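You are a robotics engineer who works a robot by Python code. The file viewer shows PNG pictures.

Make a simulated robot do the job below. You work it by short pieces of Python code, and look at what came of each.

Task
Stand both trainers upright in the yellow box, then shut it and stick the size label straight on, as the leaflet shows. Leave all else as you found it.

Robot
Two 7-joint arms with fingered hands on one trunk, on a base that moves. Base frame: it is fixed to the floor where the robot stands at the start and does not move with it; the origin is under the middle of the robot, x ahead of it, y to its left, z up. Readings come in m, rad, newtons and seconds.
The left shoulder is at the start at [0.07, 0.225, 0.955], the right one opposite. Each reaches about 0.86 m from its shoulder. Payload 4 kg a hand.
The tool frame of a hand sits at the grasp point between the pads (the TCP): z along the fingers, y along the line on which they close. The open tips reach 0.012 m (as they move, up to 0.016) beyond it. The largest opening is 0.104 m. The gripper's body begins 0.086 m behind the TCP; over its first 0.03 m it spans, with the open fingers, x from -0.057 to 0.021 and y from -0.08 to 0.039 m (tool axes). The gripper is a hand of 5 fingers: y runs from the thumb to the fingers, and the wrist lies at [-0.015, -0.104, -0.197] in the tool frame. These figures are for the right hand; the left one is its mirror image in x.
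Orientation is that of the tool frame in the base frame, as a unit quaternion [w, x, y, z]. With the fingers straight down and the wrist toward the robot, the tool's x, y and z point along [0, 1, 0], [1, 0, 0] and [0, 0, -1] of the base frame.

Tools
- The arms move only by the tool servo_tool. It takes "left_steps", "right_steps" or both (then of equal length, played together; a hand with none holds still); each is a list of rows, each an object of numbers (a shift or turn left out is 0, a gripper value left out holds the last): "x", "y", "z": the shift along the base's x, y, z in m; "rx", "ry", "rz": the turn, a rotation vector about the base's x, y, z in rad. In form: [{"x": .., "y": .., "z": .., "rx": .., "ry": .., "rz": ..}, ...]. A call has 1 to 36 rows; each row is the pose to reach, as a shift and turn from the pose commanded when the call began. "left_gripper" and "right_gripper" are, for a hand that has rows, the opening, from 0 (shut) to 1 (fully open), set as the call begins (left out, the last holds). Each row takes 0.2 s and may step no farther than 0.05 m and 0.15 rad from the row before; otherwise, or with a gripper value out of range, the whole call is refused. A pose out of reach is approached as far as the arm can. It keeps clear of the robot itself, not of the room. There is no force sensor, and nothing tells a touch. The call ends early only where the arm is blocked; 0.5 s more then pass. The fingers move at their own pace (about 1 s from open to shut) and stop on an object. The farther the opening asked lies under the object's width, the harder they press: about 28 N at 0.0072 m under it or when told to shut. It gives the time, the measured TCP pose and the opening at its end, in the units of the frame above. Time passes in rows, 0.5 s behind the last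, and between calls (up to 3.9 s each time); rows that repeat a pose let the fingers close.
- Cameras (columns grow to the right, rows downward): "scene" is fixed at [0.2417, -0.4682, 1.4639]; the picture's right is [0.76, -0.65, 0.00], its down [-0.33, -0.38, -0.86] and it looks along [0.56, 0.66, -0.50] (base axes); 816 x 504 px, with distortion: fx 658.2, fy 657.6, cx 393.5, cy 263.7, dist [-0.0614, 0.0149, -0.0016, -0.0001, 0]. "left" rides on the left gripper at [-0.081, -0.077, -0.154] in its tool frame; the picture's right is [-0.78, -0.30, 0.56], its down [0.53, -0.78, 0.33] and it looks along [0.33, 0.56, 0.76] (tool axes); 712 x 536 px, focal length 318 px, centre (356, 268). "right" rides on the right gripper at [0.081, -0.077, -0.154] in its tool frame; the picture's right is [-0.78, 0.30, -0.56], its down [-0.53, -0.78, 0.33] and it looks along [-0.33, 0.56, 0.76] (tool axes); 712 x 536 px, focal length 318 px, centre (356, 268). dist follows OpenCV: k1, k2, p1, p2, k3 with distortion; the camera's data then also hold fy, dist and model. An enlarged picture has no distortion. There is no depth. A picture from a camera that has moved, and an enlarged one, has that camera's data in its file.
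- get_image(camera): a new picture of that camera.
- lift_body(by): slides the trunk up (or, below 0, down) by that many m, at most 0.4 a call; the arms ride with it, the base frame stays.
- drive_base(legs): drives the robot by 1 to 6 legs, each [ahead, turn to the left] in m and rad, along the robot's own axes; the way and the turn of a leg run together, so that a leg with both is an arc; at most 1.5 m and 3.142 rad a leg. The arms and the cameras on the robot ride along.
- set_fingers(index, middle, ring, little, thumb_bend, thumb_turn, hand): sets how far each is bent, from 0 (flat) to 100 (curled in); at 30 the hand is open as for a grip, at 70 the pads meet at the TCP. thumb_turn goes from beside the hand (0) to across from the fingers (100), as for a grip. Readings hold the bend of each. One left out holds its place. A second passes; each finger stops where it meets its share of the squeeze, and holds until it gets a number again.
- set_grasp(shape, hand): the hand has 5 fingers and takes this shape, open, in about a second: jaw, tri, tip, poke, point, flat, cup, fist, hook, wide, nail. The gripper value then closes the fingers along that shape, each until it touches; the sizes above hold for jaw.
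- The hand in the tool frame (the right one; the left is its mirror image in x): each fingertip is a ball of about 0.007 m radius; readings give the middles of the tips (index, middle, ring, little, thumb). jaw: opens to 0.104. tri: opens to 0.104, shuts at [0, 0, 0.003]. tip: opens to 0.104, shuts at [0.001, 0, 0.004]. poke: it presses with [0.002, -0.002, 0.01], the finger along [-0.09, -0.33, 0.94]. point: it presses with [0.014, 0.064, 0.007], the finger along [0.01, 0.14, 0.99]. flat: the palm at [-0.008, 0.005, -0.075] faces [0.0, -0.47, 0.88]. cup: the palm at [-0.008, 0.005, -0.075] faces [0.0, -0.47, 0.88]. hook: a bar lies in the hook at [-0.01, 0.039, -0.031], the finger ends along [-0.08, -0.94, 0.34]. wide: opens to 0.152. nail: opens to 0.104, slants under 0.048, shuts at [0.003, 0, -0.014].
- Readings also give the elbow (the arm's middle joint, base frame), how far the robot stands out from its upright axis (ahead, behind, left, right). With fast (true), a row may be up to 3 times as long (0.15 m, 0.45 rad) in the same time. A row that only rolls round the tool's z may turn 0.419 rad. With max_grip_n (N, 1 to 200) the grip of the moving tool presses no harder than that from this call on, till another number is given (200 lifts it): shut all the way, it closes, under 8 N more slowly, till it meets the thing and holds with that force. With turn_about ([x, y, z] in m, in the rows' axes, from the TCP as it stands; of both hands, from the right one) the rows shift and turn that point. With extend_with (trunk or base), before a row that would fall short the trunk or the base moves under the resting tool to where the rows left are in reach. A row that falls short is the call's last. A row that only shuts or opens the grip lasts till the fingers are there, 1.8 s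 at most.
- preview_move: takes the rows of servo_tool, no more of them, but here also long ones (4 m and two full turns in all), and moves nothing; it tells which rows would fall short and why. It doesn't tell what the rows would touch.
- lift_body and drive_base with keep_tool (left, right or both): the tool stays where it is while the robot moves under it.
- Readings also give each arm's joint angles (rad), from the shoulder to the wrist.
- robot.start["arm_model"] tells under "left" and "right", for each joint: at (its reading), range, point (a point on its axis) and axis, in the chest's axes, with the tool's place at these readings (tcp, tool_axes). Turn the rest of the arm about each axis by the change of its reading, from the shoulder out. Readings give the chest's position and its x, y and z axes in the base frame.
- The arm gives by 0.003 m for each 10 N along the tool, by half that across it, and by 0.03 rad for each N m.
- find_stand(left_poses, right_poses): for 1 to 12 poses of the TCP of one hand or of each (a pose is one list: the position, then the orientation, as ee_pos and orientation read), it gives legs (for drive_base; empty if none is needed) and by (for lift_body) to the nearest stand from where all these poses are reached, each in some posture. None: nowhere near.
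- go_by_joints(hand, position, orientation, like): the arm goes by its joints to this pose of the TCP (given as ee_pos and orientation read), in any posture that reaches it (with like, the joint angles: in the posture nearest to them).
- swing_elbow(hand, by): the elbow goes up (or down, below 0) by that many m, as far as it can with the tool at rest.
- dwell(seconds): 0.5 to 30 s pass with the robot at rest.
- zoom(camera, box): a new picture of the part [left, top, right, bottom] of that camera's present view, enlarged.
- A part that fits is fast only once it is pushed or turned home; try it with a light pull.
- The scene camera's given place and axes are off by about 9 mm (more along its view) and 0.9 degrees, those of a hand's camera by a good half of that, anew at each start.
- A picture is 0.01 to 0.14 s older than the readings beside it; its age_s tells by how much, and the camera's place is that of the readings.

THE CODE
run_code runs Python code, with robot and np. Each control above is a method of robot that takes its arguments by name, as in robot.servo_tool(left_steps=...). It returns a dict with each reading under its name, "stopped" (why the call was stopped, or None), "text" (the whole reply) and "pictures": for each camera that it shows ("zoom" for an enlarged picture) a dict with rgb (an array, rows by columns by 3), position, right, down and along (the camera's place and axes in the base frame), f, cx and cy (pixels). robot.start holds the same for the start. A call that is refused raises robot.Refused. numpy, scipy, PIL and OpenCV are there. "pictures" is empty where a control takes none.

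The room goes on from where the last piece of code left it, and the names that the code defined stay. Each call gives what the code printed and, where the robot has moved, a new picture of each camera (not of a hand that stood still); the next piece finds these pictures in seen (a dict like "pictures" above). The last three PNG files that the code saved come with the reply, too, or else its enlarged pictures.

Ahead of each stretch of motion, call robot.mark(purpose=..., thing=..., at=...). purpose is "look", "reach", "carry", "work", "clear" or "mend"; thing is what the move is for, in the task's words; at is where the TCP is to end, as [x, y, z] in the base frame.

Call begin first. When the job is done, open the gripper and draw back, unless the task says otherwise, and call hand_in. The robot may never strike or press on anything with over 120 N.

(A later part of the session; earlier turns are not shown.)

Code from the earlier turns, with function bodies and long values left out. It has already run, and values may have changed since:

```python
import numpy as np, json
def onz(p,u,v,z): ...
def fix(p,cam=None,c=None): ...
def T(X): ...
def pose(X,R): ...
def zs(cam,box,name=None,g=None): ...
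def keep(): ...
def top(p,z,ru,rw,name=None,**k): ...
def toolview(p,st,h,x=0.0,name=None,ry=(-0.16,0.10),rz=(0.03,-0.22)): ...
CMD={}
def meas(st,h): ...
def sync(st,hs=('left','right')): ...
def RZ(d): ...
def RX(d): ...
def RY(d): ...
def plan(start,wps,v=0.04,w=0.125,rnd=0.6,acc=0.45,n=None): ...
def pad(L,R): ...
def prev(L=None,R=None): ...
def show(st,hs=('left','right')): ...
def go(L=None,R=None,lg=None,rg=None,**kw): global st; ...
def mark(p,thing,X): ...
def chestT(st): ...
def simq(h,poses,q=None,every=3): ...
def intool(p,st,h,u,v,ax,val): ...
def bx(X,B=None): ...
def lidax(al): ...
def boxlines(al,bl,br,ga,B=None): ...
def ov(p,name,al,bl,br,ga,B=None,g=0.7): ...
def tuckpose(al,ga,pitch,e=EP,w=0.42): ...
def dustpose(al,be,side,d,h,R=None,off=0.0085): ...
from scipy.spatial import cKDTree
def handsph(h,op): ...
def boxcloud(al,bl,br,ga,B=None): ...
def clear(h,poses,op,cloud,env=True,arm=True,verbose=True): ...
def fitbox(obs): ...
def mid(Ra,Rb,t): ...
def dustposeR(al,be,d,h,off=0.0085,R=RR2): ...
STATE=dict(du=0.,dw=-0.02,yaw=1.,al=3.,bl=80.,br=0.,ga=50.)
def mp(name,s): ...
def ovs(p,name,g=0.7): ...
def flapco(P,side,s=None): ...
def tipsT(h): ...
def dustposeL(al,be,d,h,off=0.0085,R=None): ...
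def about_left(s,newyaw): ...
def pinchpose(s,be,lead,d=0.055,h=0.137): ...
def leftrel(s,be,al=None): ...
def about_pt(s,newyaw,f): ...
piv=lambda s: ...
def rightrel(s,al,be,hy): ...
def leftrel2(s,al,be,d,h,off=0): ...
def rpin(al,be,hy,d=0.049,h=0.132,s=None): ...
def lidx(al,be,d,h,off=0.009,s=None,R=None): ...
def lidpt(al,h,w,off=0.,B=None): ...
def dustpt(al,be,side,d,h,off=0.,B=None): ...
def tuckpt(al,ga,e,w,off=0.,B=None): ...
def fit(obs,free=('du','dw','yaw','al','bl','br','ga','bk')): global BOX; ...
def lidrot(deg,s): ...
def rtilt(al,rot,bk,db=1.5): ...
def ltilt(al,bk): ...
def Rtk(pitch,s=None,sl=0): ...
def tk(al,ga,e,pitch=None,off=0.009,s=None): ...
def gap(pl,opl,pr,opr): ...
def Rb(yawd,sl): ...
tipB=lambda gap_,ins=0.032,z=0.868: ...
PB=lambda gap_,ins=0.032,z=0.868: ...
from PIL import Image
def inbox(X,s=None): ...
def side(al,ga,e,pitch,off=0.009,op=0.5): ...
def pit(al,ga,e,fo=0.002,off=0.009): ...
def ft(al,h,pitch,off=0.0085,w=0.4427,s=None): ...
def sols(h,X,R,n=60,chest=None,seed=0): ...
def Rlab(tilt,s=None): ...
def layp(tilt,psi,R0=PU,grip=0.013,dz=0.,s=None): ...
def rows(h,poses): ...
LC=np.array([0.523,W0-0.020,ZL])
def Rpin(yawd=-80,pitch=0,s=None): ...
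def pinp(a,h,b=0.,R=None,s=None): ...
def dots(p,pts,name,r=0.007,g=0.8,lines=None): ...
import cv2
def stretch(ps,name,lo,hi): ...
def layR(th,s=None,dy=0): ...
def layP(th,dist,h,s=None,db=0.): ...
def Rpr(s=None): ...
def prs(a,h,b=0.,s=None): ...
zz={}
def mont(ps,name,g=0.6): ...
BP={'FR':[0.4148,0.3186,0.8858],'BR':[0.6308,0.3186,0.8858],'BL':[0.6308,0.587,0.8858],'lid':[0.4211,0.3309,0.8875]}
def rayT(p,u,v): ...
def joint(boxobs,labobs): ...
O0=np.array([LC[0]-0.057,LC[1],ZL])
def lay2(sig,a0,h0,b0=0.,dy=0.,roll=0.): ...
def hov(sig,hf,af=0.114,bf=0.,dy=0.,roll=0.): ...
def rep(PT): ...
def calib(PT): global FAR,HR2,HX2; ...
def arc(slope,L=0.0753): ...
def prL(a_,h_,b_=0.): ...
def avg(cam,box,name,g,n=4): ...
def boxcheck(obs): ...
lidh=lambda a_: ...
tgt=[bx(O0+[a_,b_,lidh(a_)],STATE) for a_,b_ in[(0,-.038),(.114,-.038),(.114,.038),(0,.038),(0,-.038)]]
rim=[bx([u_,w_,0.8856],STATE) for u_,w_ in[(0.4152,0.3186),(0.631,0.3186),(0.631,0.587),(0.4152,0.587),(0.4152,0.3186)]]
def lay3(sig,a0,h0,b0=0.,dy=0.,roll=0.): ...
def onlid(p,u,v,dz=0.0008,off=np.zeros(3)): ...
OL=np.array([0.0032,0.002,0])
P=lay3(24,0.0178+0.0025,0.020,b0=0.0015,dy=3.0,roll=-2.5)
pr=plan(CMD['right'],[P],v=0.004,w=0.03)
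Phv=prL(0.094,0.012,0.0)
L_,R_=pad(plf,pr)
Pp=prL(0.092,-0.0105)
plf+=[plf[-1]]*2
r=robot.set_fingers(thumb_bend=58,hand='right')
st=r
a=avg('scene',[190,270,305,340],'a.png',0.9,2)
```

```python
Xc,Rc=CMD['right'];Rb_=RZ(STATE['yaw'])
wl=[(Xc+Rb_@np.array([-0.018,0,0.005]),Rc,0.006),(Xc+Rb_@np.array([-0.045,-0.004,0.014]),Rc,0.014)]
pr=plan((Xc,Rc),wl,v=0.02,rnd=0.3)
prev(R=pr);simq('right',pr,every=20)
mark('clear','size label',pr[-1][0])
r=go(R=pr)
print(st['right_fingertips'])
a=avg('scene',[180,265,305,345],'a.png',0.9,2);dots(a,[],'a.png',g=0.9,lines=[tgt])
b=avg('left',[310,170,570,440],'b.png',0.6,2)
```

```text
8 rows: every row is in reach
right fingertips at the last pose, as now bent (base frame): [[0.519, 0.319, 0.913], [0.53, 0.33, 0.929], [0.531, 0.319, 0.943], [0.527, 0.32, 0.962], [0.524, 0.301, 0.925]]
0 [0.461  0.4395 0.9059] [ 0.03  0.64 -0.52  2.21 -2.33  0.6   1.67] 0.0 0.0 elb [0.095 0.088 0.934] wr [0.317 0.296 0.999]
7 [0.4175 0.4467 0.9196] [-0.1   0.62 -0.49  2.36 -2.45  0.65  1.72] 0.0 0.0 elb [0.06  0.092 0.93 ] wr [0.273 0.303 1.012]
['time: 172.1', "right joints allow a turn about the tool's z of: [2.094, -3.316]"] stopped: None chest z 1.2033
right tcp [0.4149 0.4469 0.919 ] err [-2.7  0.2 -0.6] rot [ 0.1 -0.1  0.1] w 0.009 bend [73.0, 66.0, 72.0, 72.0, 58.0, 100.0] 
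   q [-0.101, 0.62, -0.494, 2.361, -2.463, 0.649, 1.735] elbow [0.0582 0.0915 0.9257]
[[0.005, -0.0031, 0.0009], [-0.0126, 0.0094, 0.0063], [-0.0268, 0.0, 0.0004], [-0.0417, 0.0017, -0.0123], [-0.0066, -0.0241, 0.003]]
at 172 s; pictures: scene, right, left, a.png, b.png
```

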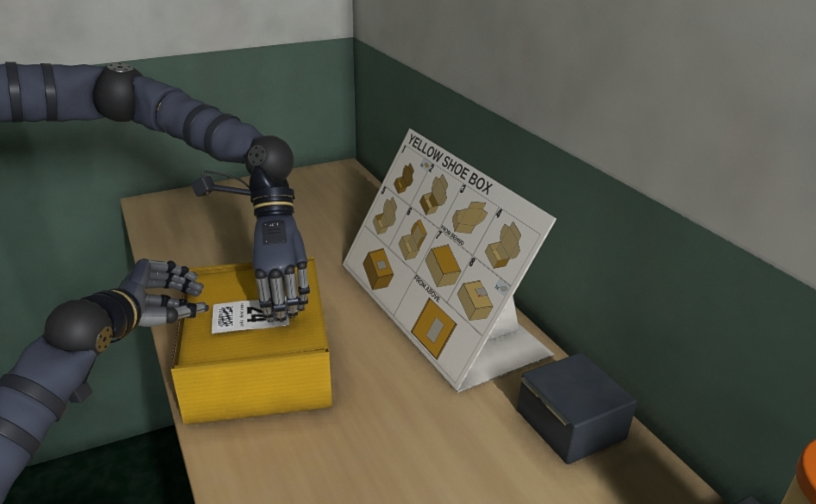

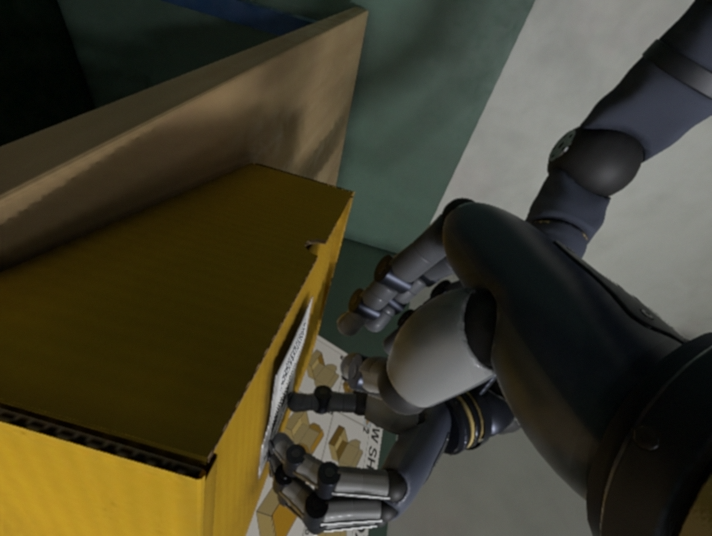

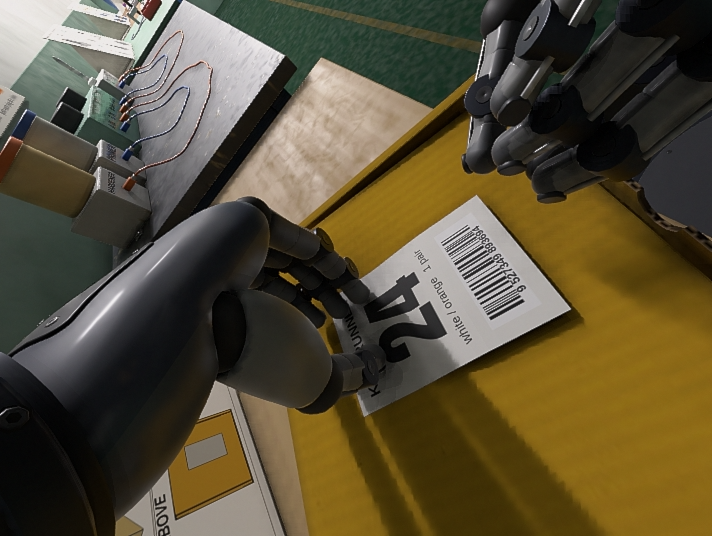

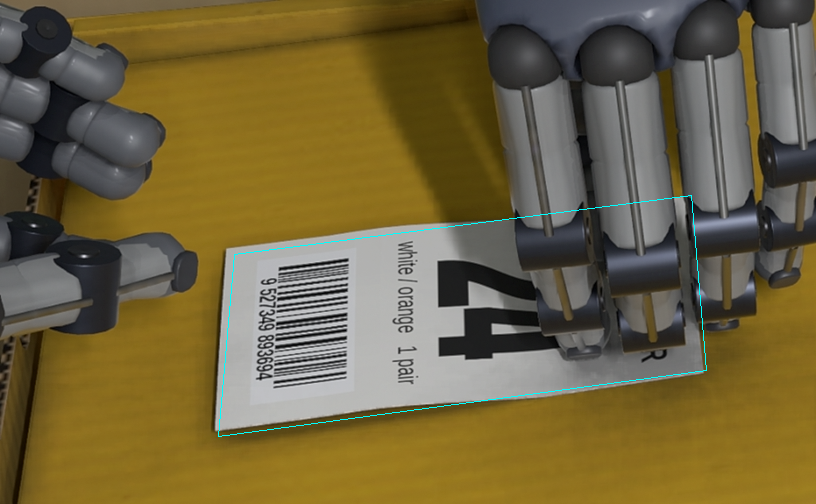

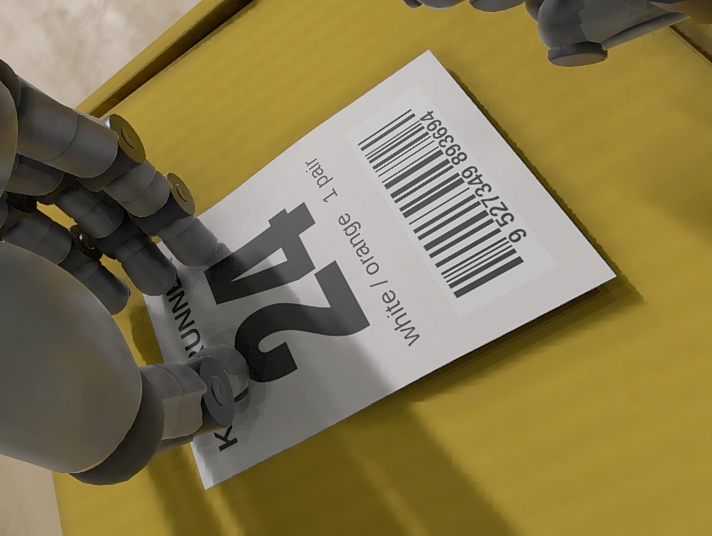

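```python
def dab(start,As,first_lift=True):
    out=[];cur=start
    for a_ in As:
        h0=lidh(a_)-lidh(0.092)
        up=(cur[0]+[0,0,0.018],cur[1]) if (first_lift or out) else None
        top_=prL(a_,h0+0.009);dn=prL(a_,h0-0.0105)
        w_=([up+(0.012,)] if up else [])+[top_+(0.022,),prL(a_,h0-0.001)+(0.009,),dn+(0.006,)]
        seg=plan(cur,w_,v=0.022,rnd=0.3,acc=0.6);seg+=[seg[-1]]*2
        out+=seg;cur=dn
    return out
plf=dab(CMD['left'],[0.055,0.018])
print(len(plf),[(inbox(X+OL)-O0-[0,0,0.012]).round(4)[[0,2]].tolist() for X,R in plf])
Xc,Rc=CMD['right']
Prest=(np.array([0.44,0.19,0.95]),RZ(8)@RX(-25)@Rc)
pr=plan((Xc,Rc),[(Xc+[-0.004,-0.05,0.03],mid(Rc,Prest[1],0.15)),Prest],v=0.025,rnd=0.8)
print(len(pr));L_,R_=pad(plf,pr);print([gap(l,0.3,r_,0.9) for l,r_ in zip(L_,R_)])
C=boxcloud(92,90,90,88)
o=clear('right',pr,0.9,C,verbose=False);print([(i,x) for i,x in enumerate(o) if x]);simq('right',pr,every=4)
prev(L=plf,R=pr)
```

```text
20 [[0.092, -0.0073], [0.0918, 0.002], [0.081, 0.0074], [0.0611, 0.0072], [0.055, 0.0012], [0.055, -0.0057], [0.055, -0.0104], [0.055, -0.012], [0.055, -0.012], [0.055, -0.012], [0.055, -0.0088], [0.0548, 0.0005], [0.044, 0.0059], [0.0241, 0.0056], [0.018, -0.0003], [0.018, -0.0072], [0.018, -0.0119], [0.018, -0.0135], [0.018, -0.0135], [0.018, -0.0135]]
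13
[0.065, 0.067, 0.064, 0.059, 0.046, 0.043, 0.05, 0.063, 0.079, 0.098, 0.117, 0.13, 0.133, 0.133, 0.135, 0.136, 0.136, 0.137, 0.137, 0.137]
[(0, {'walls': (24, 9)})]
0 [0.4172 0.442  0.9224] [-0.09  0.63 -0.48  2.37 -2.45  0.66  1.74] 0.0 0.0 elb [0.063 0.086 0.931] wr [0.273 0.298 1.016]
4 [0.4184 0.3592 0.9496] [-0.12  1.01 -0.3   2.43 -2.14  0.59  1.69] 0.0 0.0 elb [ 0.068 -0.002  1.021] wr [0.279 0.223 1.06 ]
8 [0.4309 0.2609 0.9499] [-0.5   1.34  0.13  2.32 -1.56  0.47  1.18] 0.0 0.0 elb [ 0.053 -0.048  1.129] wr [0.297 0.138 1.081]
12 [0.44 0.19 0.95] [-0.63  1.21  0.43  2.19 -1.4   0.76  0.88] 0.0 0.0 elb [ 0.023 -0.039  1.106] wr [0.31  0.08  1.095]
20 rows: every row is in reach
left fingertips at the last pose, as now bent (base frame): [[0.543, 0.291, 0.883], [0.558, 0.283, 0.883], [0.572, 0.275, 0.887], [0.584, 0.265, 0.899], [0.568, 0.323, 0.884]]
right fingertips at the last pose, as now bent (base frame): [[0.472, 0.063, 0.946], [0.484, 0.081, 0.953], [0.487, 0.077, 0.971], [0.484, 0.086, 0.988], [0.482, 0.048, 0.962]]
at 172 s; pictures: scene
```

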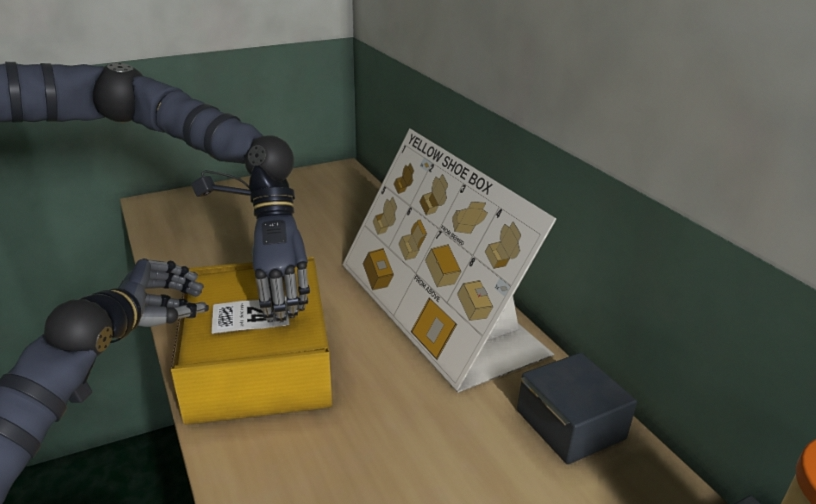

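```python
mark('work','size label',plf[-1][0])
r=go(L=plf,R=pr,lg=0.3,rg=0.9,max_grip_n=200)
print(inbox(tipsT('left')+OL)-O0,st['right_fingertips'])
a=avg('scene',[160,245,340,385],'a.png',0.9,2);dots(a,[],'a.png',g=0.9,lines=[tgt,rim])
b=avg('left',[250,200,510,470],'b.png',0.6,2)
```

```text
['time: 176.6', "left joints allow a turn about the tool's z of: [2.443, -0.349]", "right joints allow a turn about the tool's z of: [3.491, -2.443]"] stopped: None chest z 1.2033
left tcp [0.4582 0.442  0.8927] err [0.8 0.9 6.2] rot [-0.1 -0.2 -0.3] w 0.0315 bend [57.0, 58.0, 58.0, 58.0, 57.0, 100.0] 
   q [1.475, 0.323, -1.792, 1.545, 1.965, -0.817, -0.843] elbow [0.3783 0.8175 1.1674]
right tcp [0.4382 0.1899 0.9491] err [-1.8 -0.1 -0.9] rot [ 0.  -0.2 -0.1] w 0.094 bend [34.0, 34.0, 34.0, 36.0, 33.0, 98.0] 
   q [0.243, 1.756, -0.768, 2.197, -0.684, 0.288, 0.346] elbow [ 0.0779 -0.0502  1.2525]
[[ 0.012  -0.0218  0.0007]
 [ 0.0277 -0.0217  0.0014]
 [ 0.045  -0.0219  0.0054]
 [ 0.0604 -0.0239  0.0166]
 [ 0.0191  0.0254  0.0015]] [[0.0066, 0.0539, 0.0034], [-0.0111, 0.0545, 0.0032], [-0.028, 0.0547, 0.0], [-0.0419, 0.0524, -0.0159], [-0.0003, -0.0555, 0.0032]]
at 177 s; pictures: scene, right, left, a.png, b.png
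```

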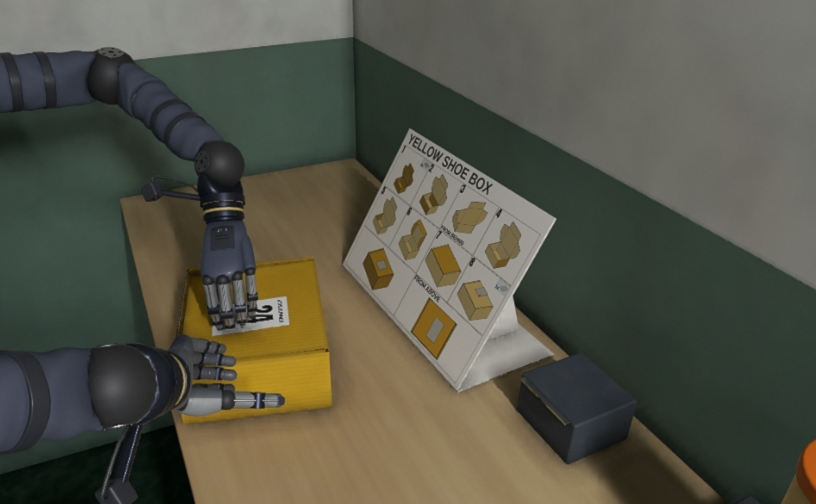

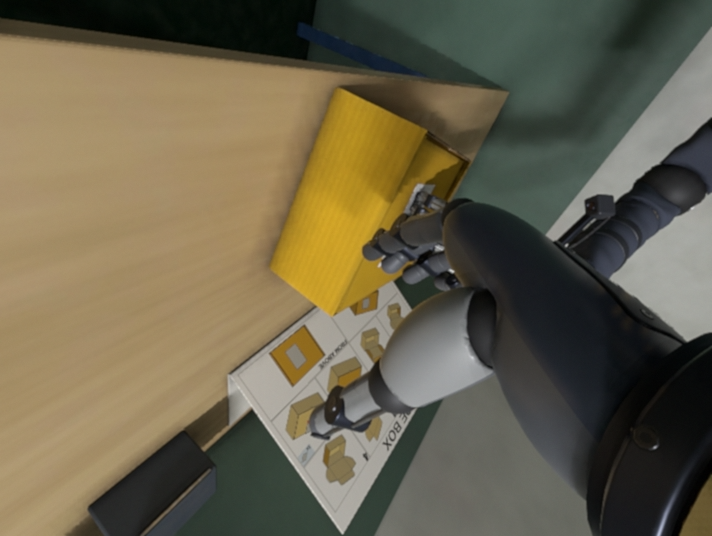

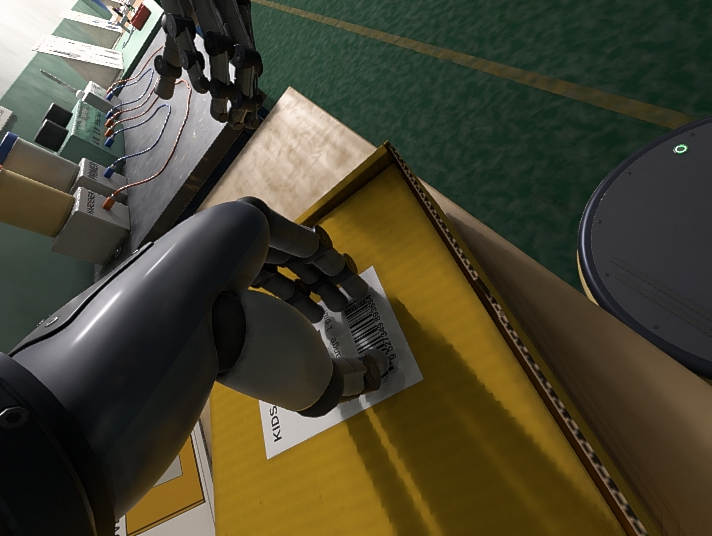

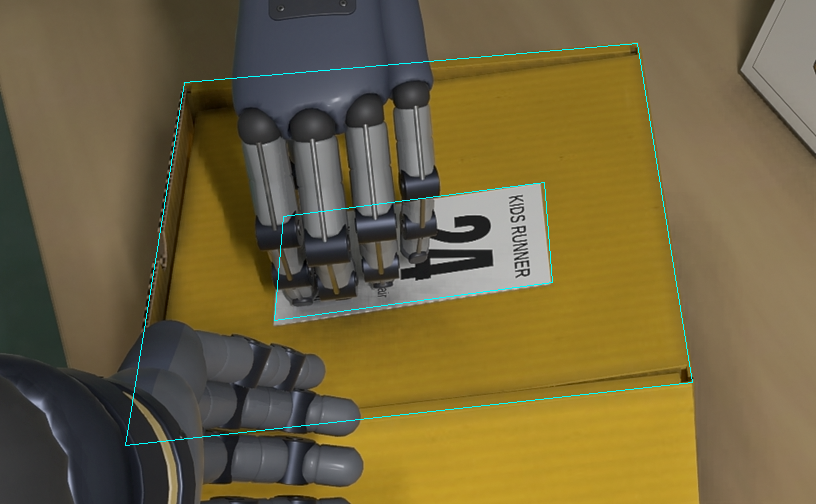

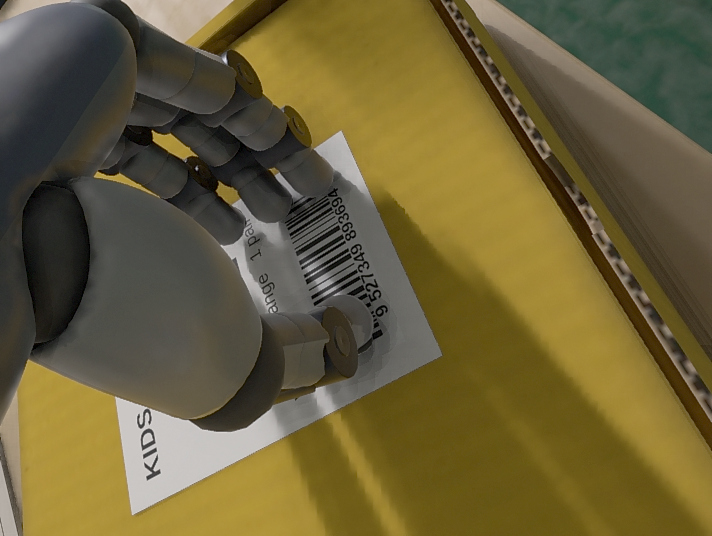

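```python
def dab2(start,As,b_):
    out=[];cur=start
    for a_ in As:
        h0=lidh(a_)-lidh(0.092)
        dn=prL(a_,h0-0.0105,b_)
        w_=[(cur[0]+[0,0,0.017],cur[1],0.012),prL(a_,h0+0.007,b_)+(0.022,),prL(a_,h0-0.001,b_)+(0.009,),dn+(0.006,)]
        seg=plan(cur,w_,v=0.022,rnd=0.3,acc=0.6);seg+=[seg[-1]]*2
        out+=seg;cur=dn
    return out
plf=dab2(CMD['left'],[0.017,0.055,0.093],0.0215)
print(len(plf),[(inbox(X+OL)-O0-[0,0,0.012]).round(4).tolist() for X,R in plf[:12]])
mark('work','size label',plf[-1][0])
r=go(L=plf)
print(inbox(tipsT('left')+OL)-O0)
a=avg('scene',[160,245,340,385],'a.png',0.9,2);dots(a,[],'a.png',g=0.9,lines=[tgt,rim])
b=avg('left',[310,150,590,400],'b.png',0.6,2)
```

```text
29 [[0.018, 0.0, -0.0104], [0.018, 0.0003, -0.0013], [0.0174, 0.0119, 0.0036], [0.017, 0.0214, -0.0006], [0.017, 0.0215, -0.0074], [0.017, 0.0215, -0.012], [0.017, 0.0215, -0.0136], [0.017, 0.0215, -0.0136], [0.017, 0.0215, -0.0136], [0.017, 0.0215, -0.0106], [0.0172, 0.0215, -0.0018], [0.0277, 0.0215, 0.0039]]
['time: 182.7', "left joints allow a turn about the tool's z of: [0.873, -0.524]"] stopped: None chest z 1.2009
left tcp [0.5362 0.4414 0.8952] err [ 0.8 -1.5  5.7] rot [-0.3 -0.3 -0.3] w 0.0321 bend [58.0, 59.0, 58.0, 58.0, 57.0, 100.0] 
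   q [1.426, 0.211, -1.693, 1.169, 2.079, -0.998, -1.1] elbow [0.3859 0.7769 1.1518]
[[ 0.0877 -0.0026  0.0032]
 [ 0.1041 -0.0026  0.0048]
 [ 0.1206 -0.0027  0.0081]
 [ 0.136  -0.0047  0.0193]
 [ 0.0949  0.0433  0.0047]]
at 183 s; pictures: scene, left, a.png, b.png
```

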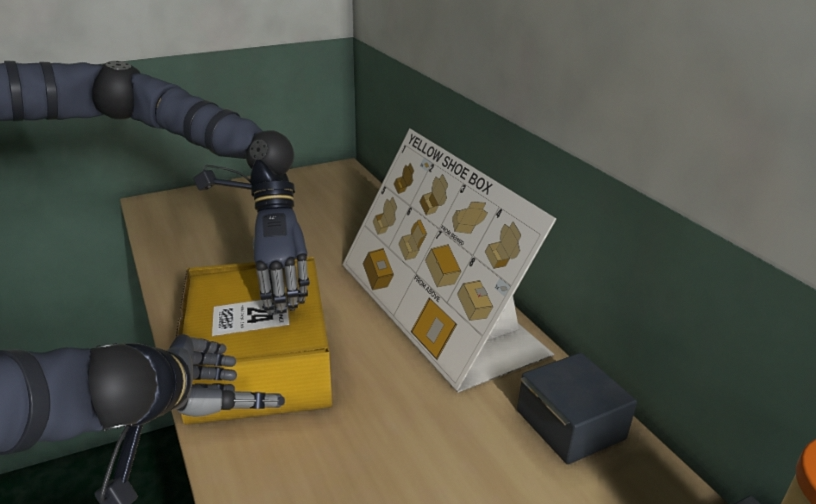

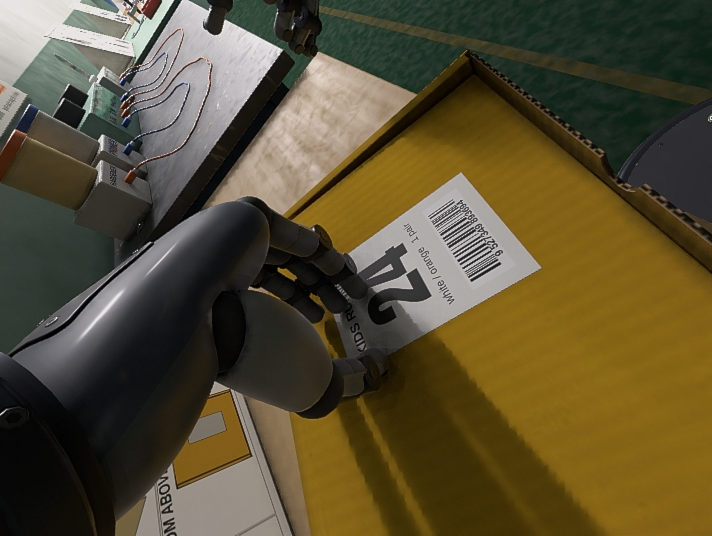

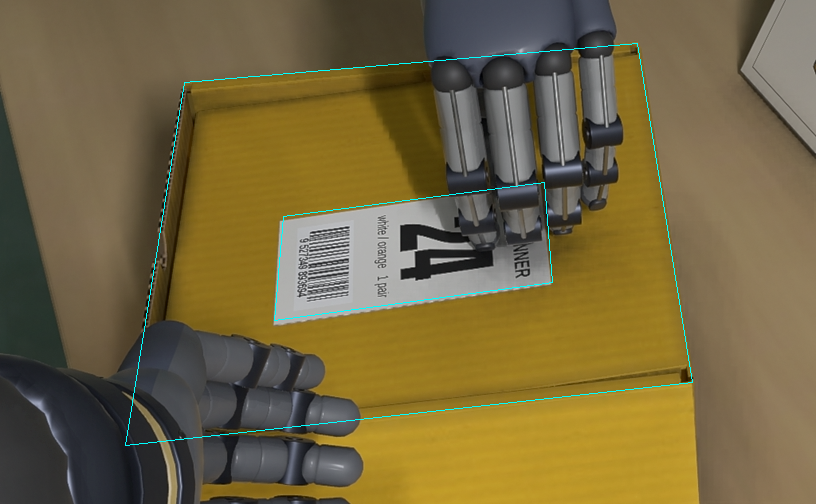

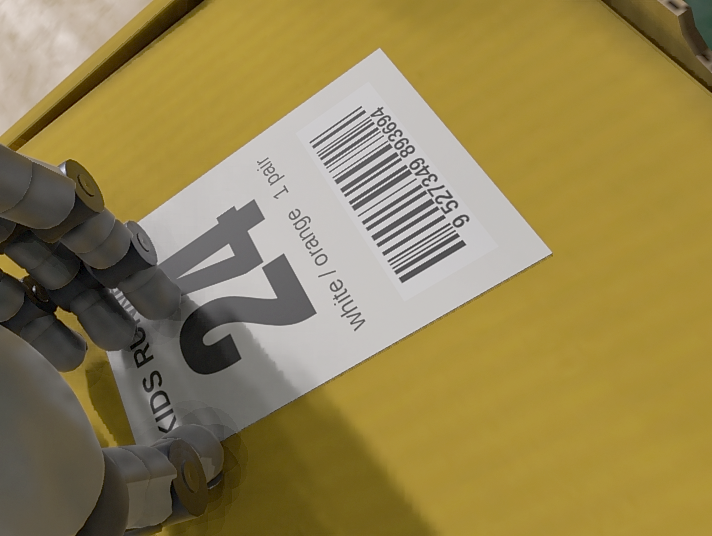

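```python
Xc,Rc=CMD['left']
plf=plan((Xc,Rc),[(Xc+[0,0,0.025],Rc,0.014),(Xc+[-0.012,0.05,0.06],Rc)],v=0.025,rnd=0.5)
mark('clear','size label',plf[-1][0])
r=go(L=plf)
a=avg('scene',[160,245,340,385],'a.png',0.9,3)
b=avg('left',[280,110,520,330],'b.png',0.6,3)
c=avg('right',[330,100,490,250],'c.png',0.7,3)
```

```text
['time: 184.4', "left joints allow a turn about the tool's z of: [2.094, -0.698]"] stopped: None chest z 1.2039
left tcp [0.5251 0.493  0.9488] err [ 1.7  0.1 -0.7] rot [-0.1 -0.1 -0.2] w 0.0322 bend [58.0, 58.0, 58.0, 58.0, 57.0, 100.0] 
   q [1.517, 0.384, -1.667, 1.367, 2.094, -1.056, -1.038] elbow [0.3743 0.8338 1.1867]
at 184 s; pictures: scene, left, a.png, b.png, c.png
```

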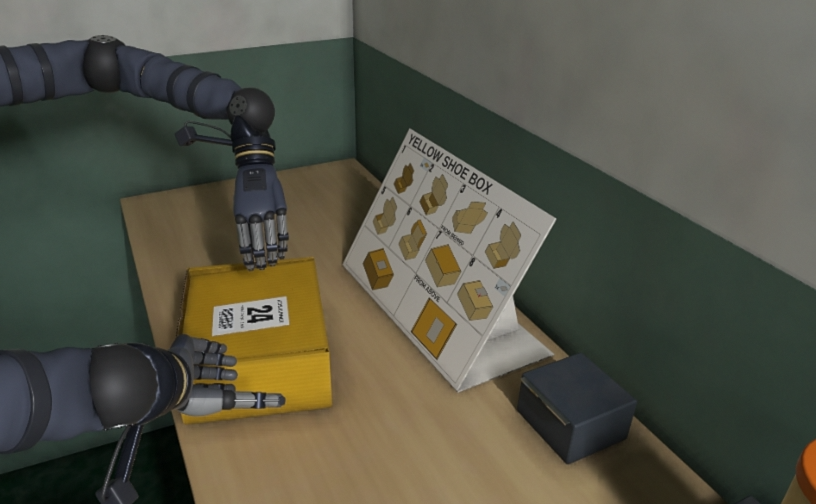

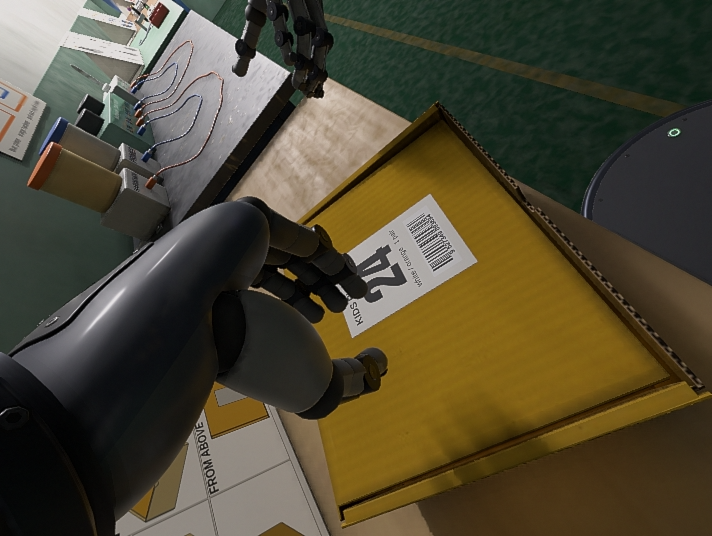

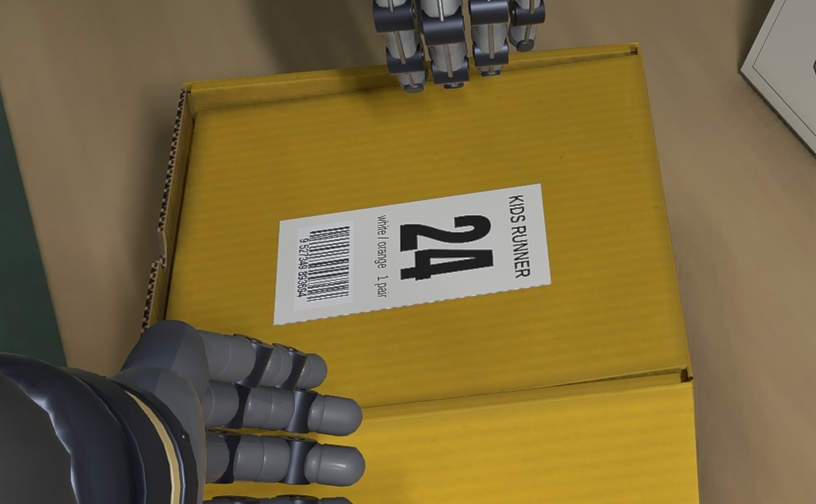

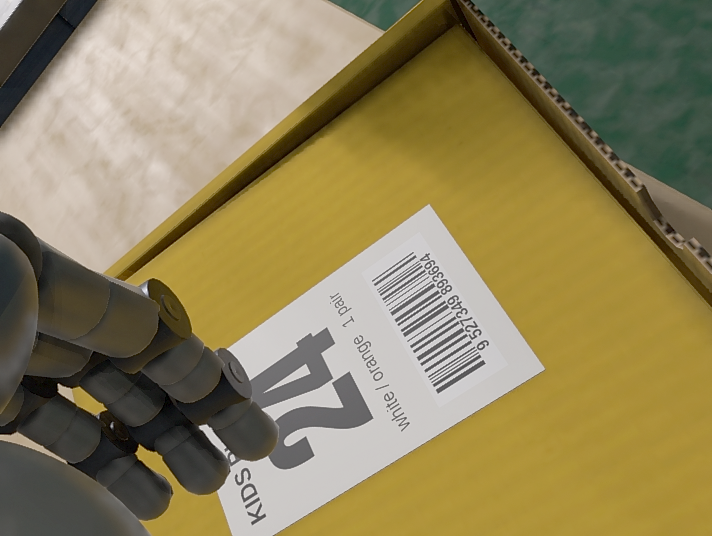

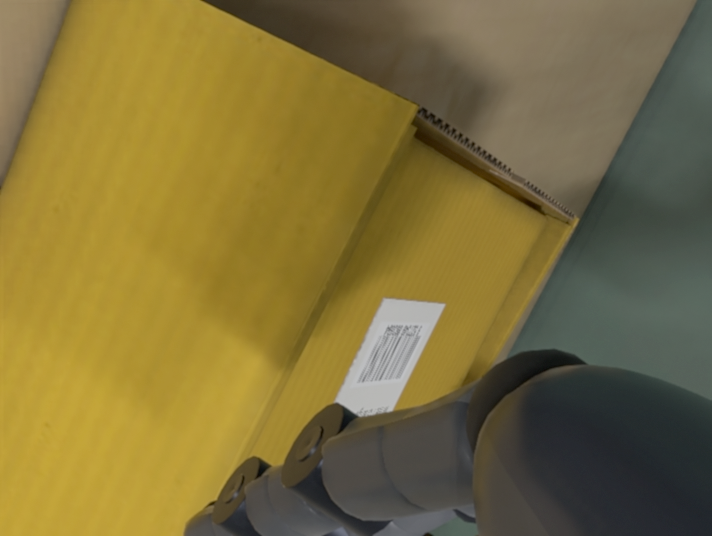

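```python
b0=robot.get_image(camera='left')['pictures']['left'];b0['cam']='left'
bb=avg('left',[330,290,410,350],'b.png',0.6,2)
zz['lBL']=zs('left',[305,476,385,536]);zz['lFR']=zs('left',[400,80,480,140]);zz['lFL']=zs('left',[632,360,712,420])
mont([zz[k] for k in('lBL','lFR','lFL')],'a.png',0.5)
s2=avg('scene',[175,258,215,288],'c.png',0.8,2)
```

```text
at 184 s; pictures: b.png, a.png, c.png
```

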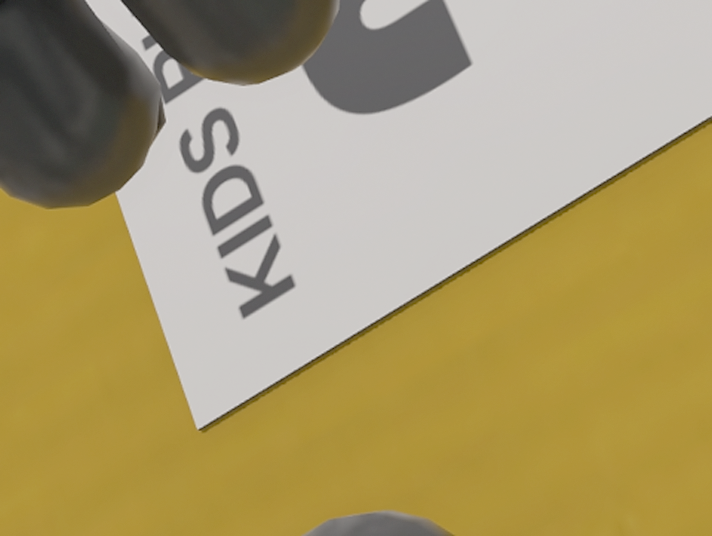

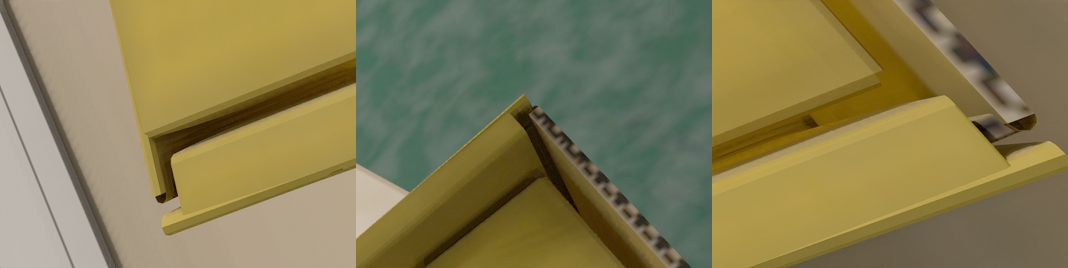

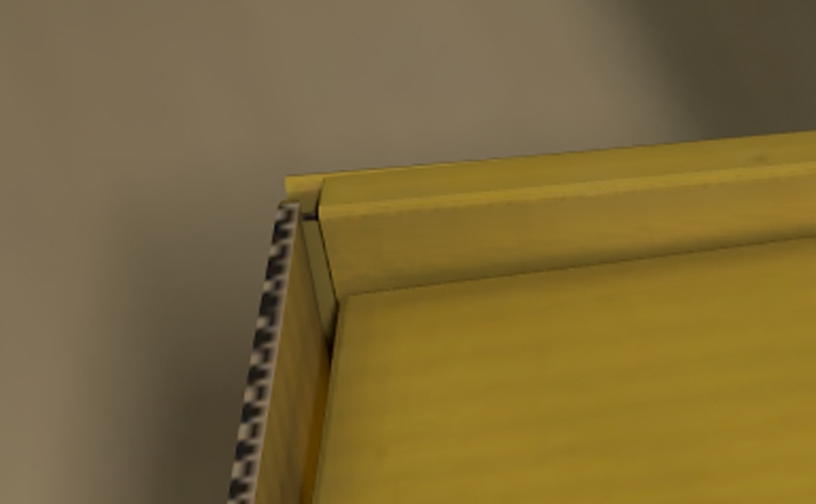

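```python
x=boxcheck([('FL',s2,286,178),('BR',a,690,381),('BL',a,638,43)])
STATE.update(du=x[0],dw=x[1],yaw=x[2])
bo=[('BL',zz['lBL'],332,456),('FR',zz['lFR'],338,194),('FL',zz['lFL'],700,304)]
lo={'nearR':[(a,274,325),(b,430,205)],'nearL':[(a,280,221),(b,545,369)],'farL':[(a,540.5,183.5),(bb,199,429)],'lidFL':[(s2,344,297),(zz['lFL'],336,140)]}
PF,OFF=joint(bo,lo)
for k,v in PF.items(): print(k,inbox(v),inbox(v)-O0)
fr=inbox(T(onz(fix(a),551,284.5,inbox(PF['farL'])[2])))
P4=np.array([inbox(PF['nearR']),inbox(PF['nearL']),inbox(PF['farL']),fr]);print('centre',P4.mean(0),'target',LC)
for d in(P4[2]-P4[1],P4[3]-P4[0]): print('long edge deg',np.degrees(np.arctan2(d[1],d[0])).round(2),'slope',np.degrees(np.arcsin(d[2]/np.linalg.norm(d))).round(2),np.linalg.norm(d).round(4))
print('box corners in table frame',[bx(BP[k],STATE).round(3) for k in('FR','FL','BR','BL')])
```

```text
FL [0.4148 0.587  0.8858] [0.4148, 0.587, 0.8858]
BR [0.6301 0.3197 0.8858] [0.6308, 0.3186, 0.8858]
BL [0.6311 0.5872 0.8858] [0.6308, 0.587, 0.8858]
fit [ -0.0196   0.0003 -14.6533] was -0.0196 -0.0002 -14.62 [ 0.   0.6  0.2 -0.8 -0.3  0.2]
offs [0.0034 0.0042 0.0002 0.     0.     0.    ] res mm [0.3 0.2 0.5 0.  0.  0.  0.  0.1 0.1 0.2 0.2]
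nearR [0.4656 0.3948 0.8786] [-0.0004 -0.038  -0.0094]
nearL [0.4645 0.4708 0.8789] [-0.0015  0.038  -0.0091]
farL [0.5786 0.4727 0.8843] [ 0.1126  0.0399 -0.0037]
lidFL [0.4206 0.5749 0.8762] [-0.0454  0.1421 -0.0118]
centre [0.522  0.4334 0.8815] target [0.523  0.4328 0.888 ]
long edge deg 0.96 slope 2.73 0.1142
long edge deg 0.32 slope 2.88 0.114
box corners in table frame [array([0.365, 0.351, 0.886]), array([0.433, 0.61 , 0.886]), array([0.574, 0.296, 0.886]), array([0.642, 0.556, 0.886])]
at 184 s; pictures: none, as the robot has not moved
```

```python
Xc,Rc=CMD['left']
Pend=(np.array([0.47,0.68,1.03]),RZ(25)@Rc)
plf=plan((Xc,Rc),[Pend],v=0.03)
C=boxcloud(93,90,90,87)
o=clear('left',plf,1.0,C,verbose=False);print([(i,x) for i,x in enumerate(o) if x]);prev(L=plf)
mark('clear','yellow box',Pend[0])
r=go(L=plf,lg=1.0)
allc=cKDTree(np.vstack(list(C.values())))
for h,op in(('left',1.0),('right',0.9)):
    X,R=meas(st,h);S=handsph(h,op);print(h,'distance to box',(allc.query(X+S[:,:3]@R.T)[0]-S[:,3]).min().round(3),st[h+'_gripper_width'])
a=avg('scene',[150,235,350,430],'a.png',0.9,3)
```

```text
[]
10 rows: every row is in reach
left fingertips at the last pose, as now bent (base frame): [[0.625, 0.509, 1.027], [0.642, 0.508, 1.027], [0.658, 0.506, 1.031], [0.673, 0.503, 1.043], [0.635, 0.555, 1.029]]
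['time: 186.9', "left joints allow a turn about the tool's z of: [2.618, -3.142]"] stopped: None chest z 1.2048
left tcp [0.4705 0.6813 1.0313] err [0.5 1.3 1.3] rot [-0.2 -0.3 -0.2] w 0.0991 bend [30.0, 30.0, 30.0, 31.0, 33.0, 97.0] 
   q [1.731, 1.042, -1.703, 1.89, 2.037, -1.016, -0.681] elbow [0.2402 1.0017 1.2333]
left distance to box 0.136 0.0991
right distance to box 0.094 0.094
at 187 s; pictures: scene, left, a.png
```

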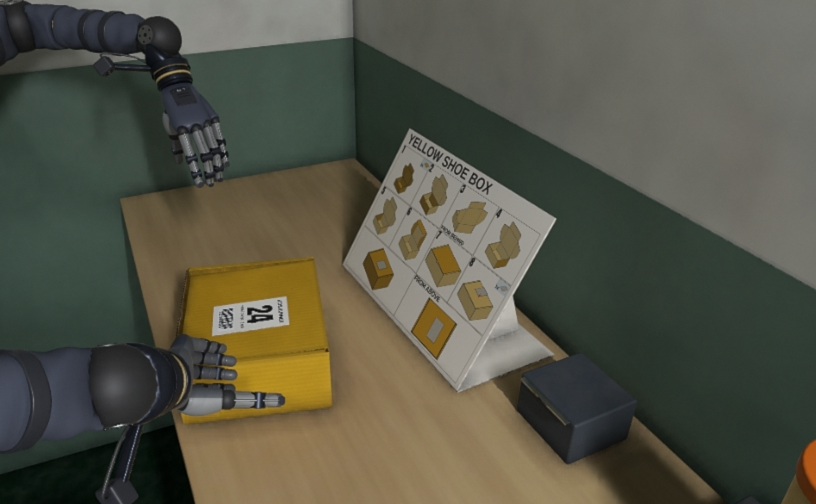

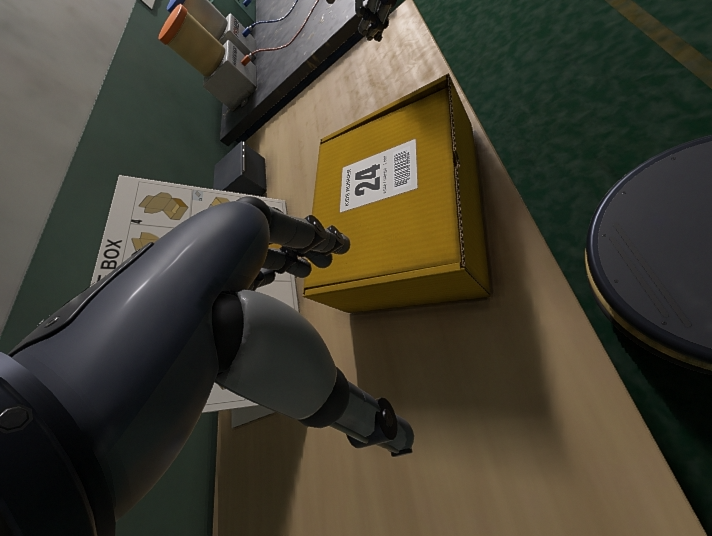

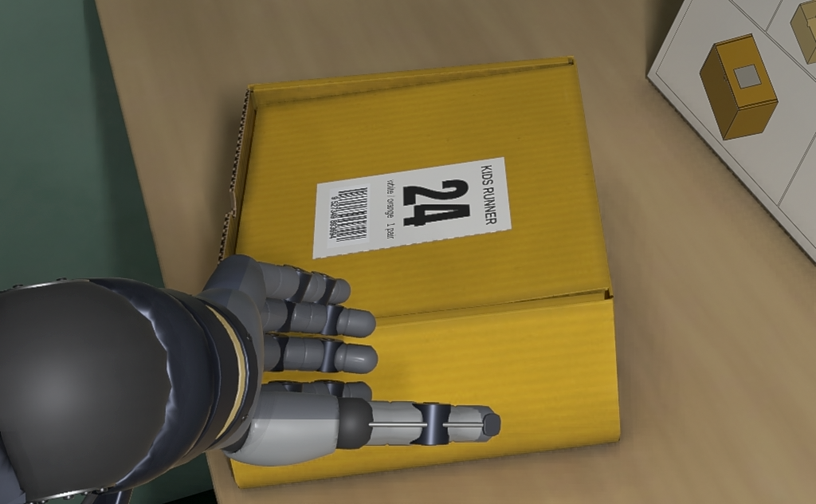

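```python
s0=robot.start['pictures']['scene']['rgb'].astype(float);s1=robot.get_image(camera='scene')['pictures']['scene']['rgb'].astype(float)
d=np.abs(cv2.GaussianBlur(s0,(0,0),1)-cv2.GaussianBlur(s1,(0,0),1)).mean(2)
Image.fromarray(np.vstack([s0.astype(np.uint8),np.repeat(np.clip(d*5,0,255).astype(np.uint8)[...,None],3,2)])).save('a.png')
```

```text
at 187 s; pictures: a.png
```

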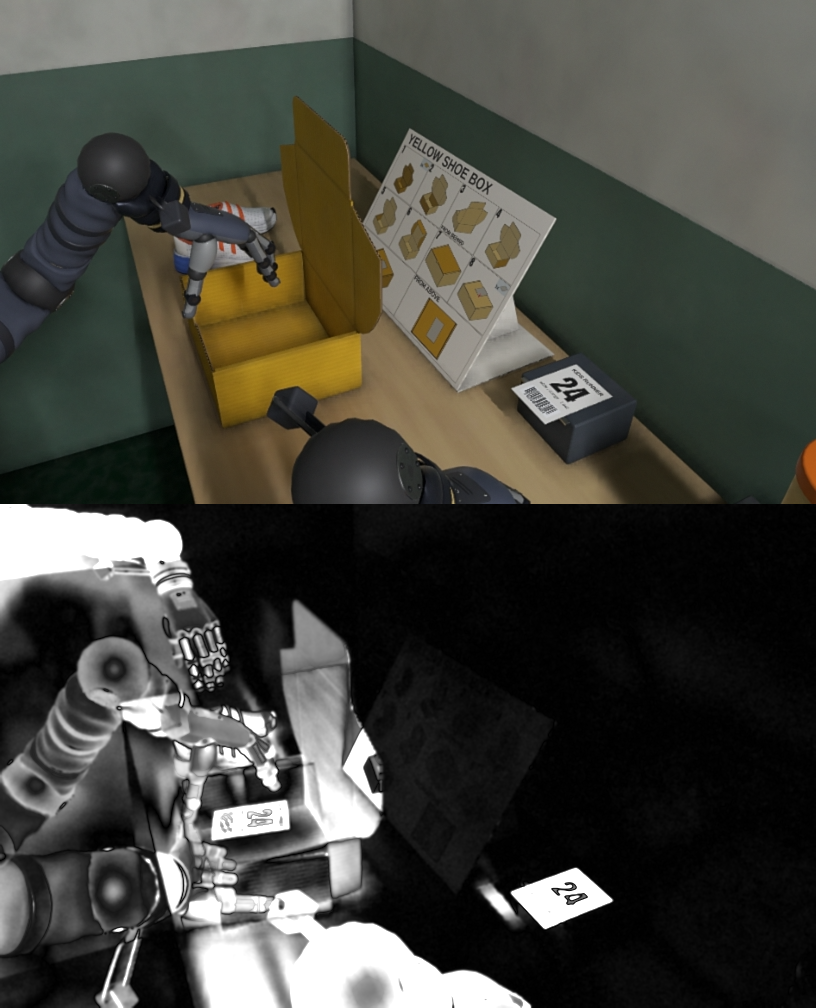

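Request:
hand_in()

```text
Handed in.
```

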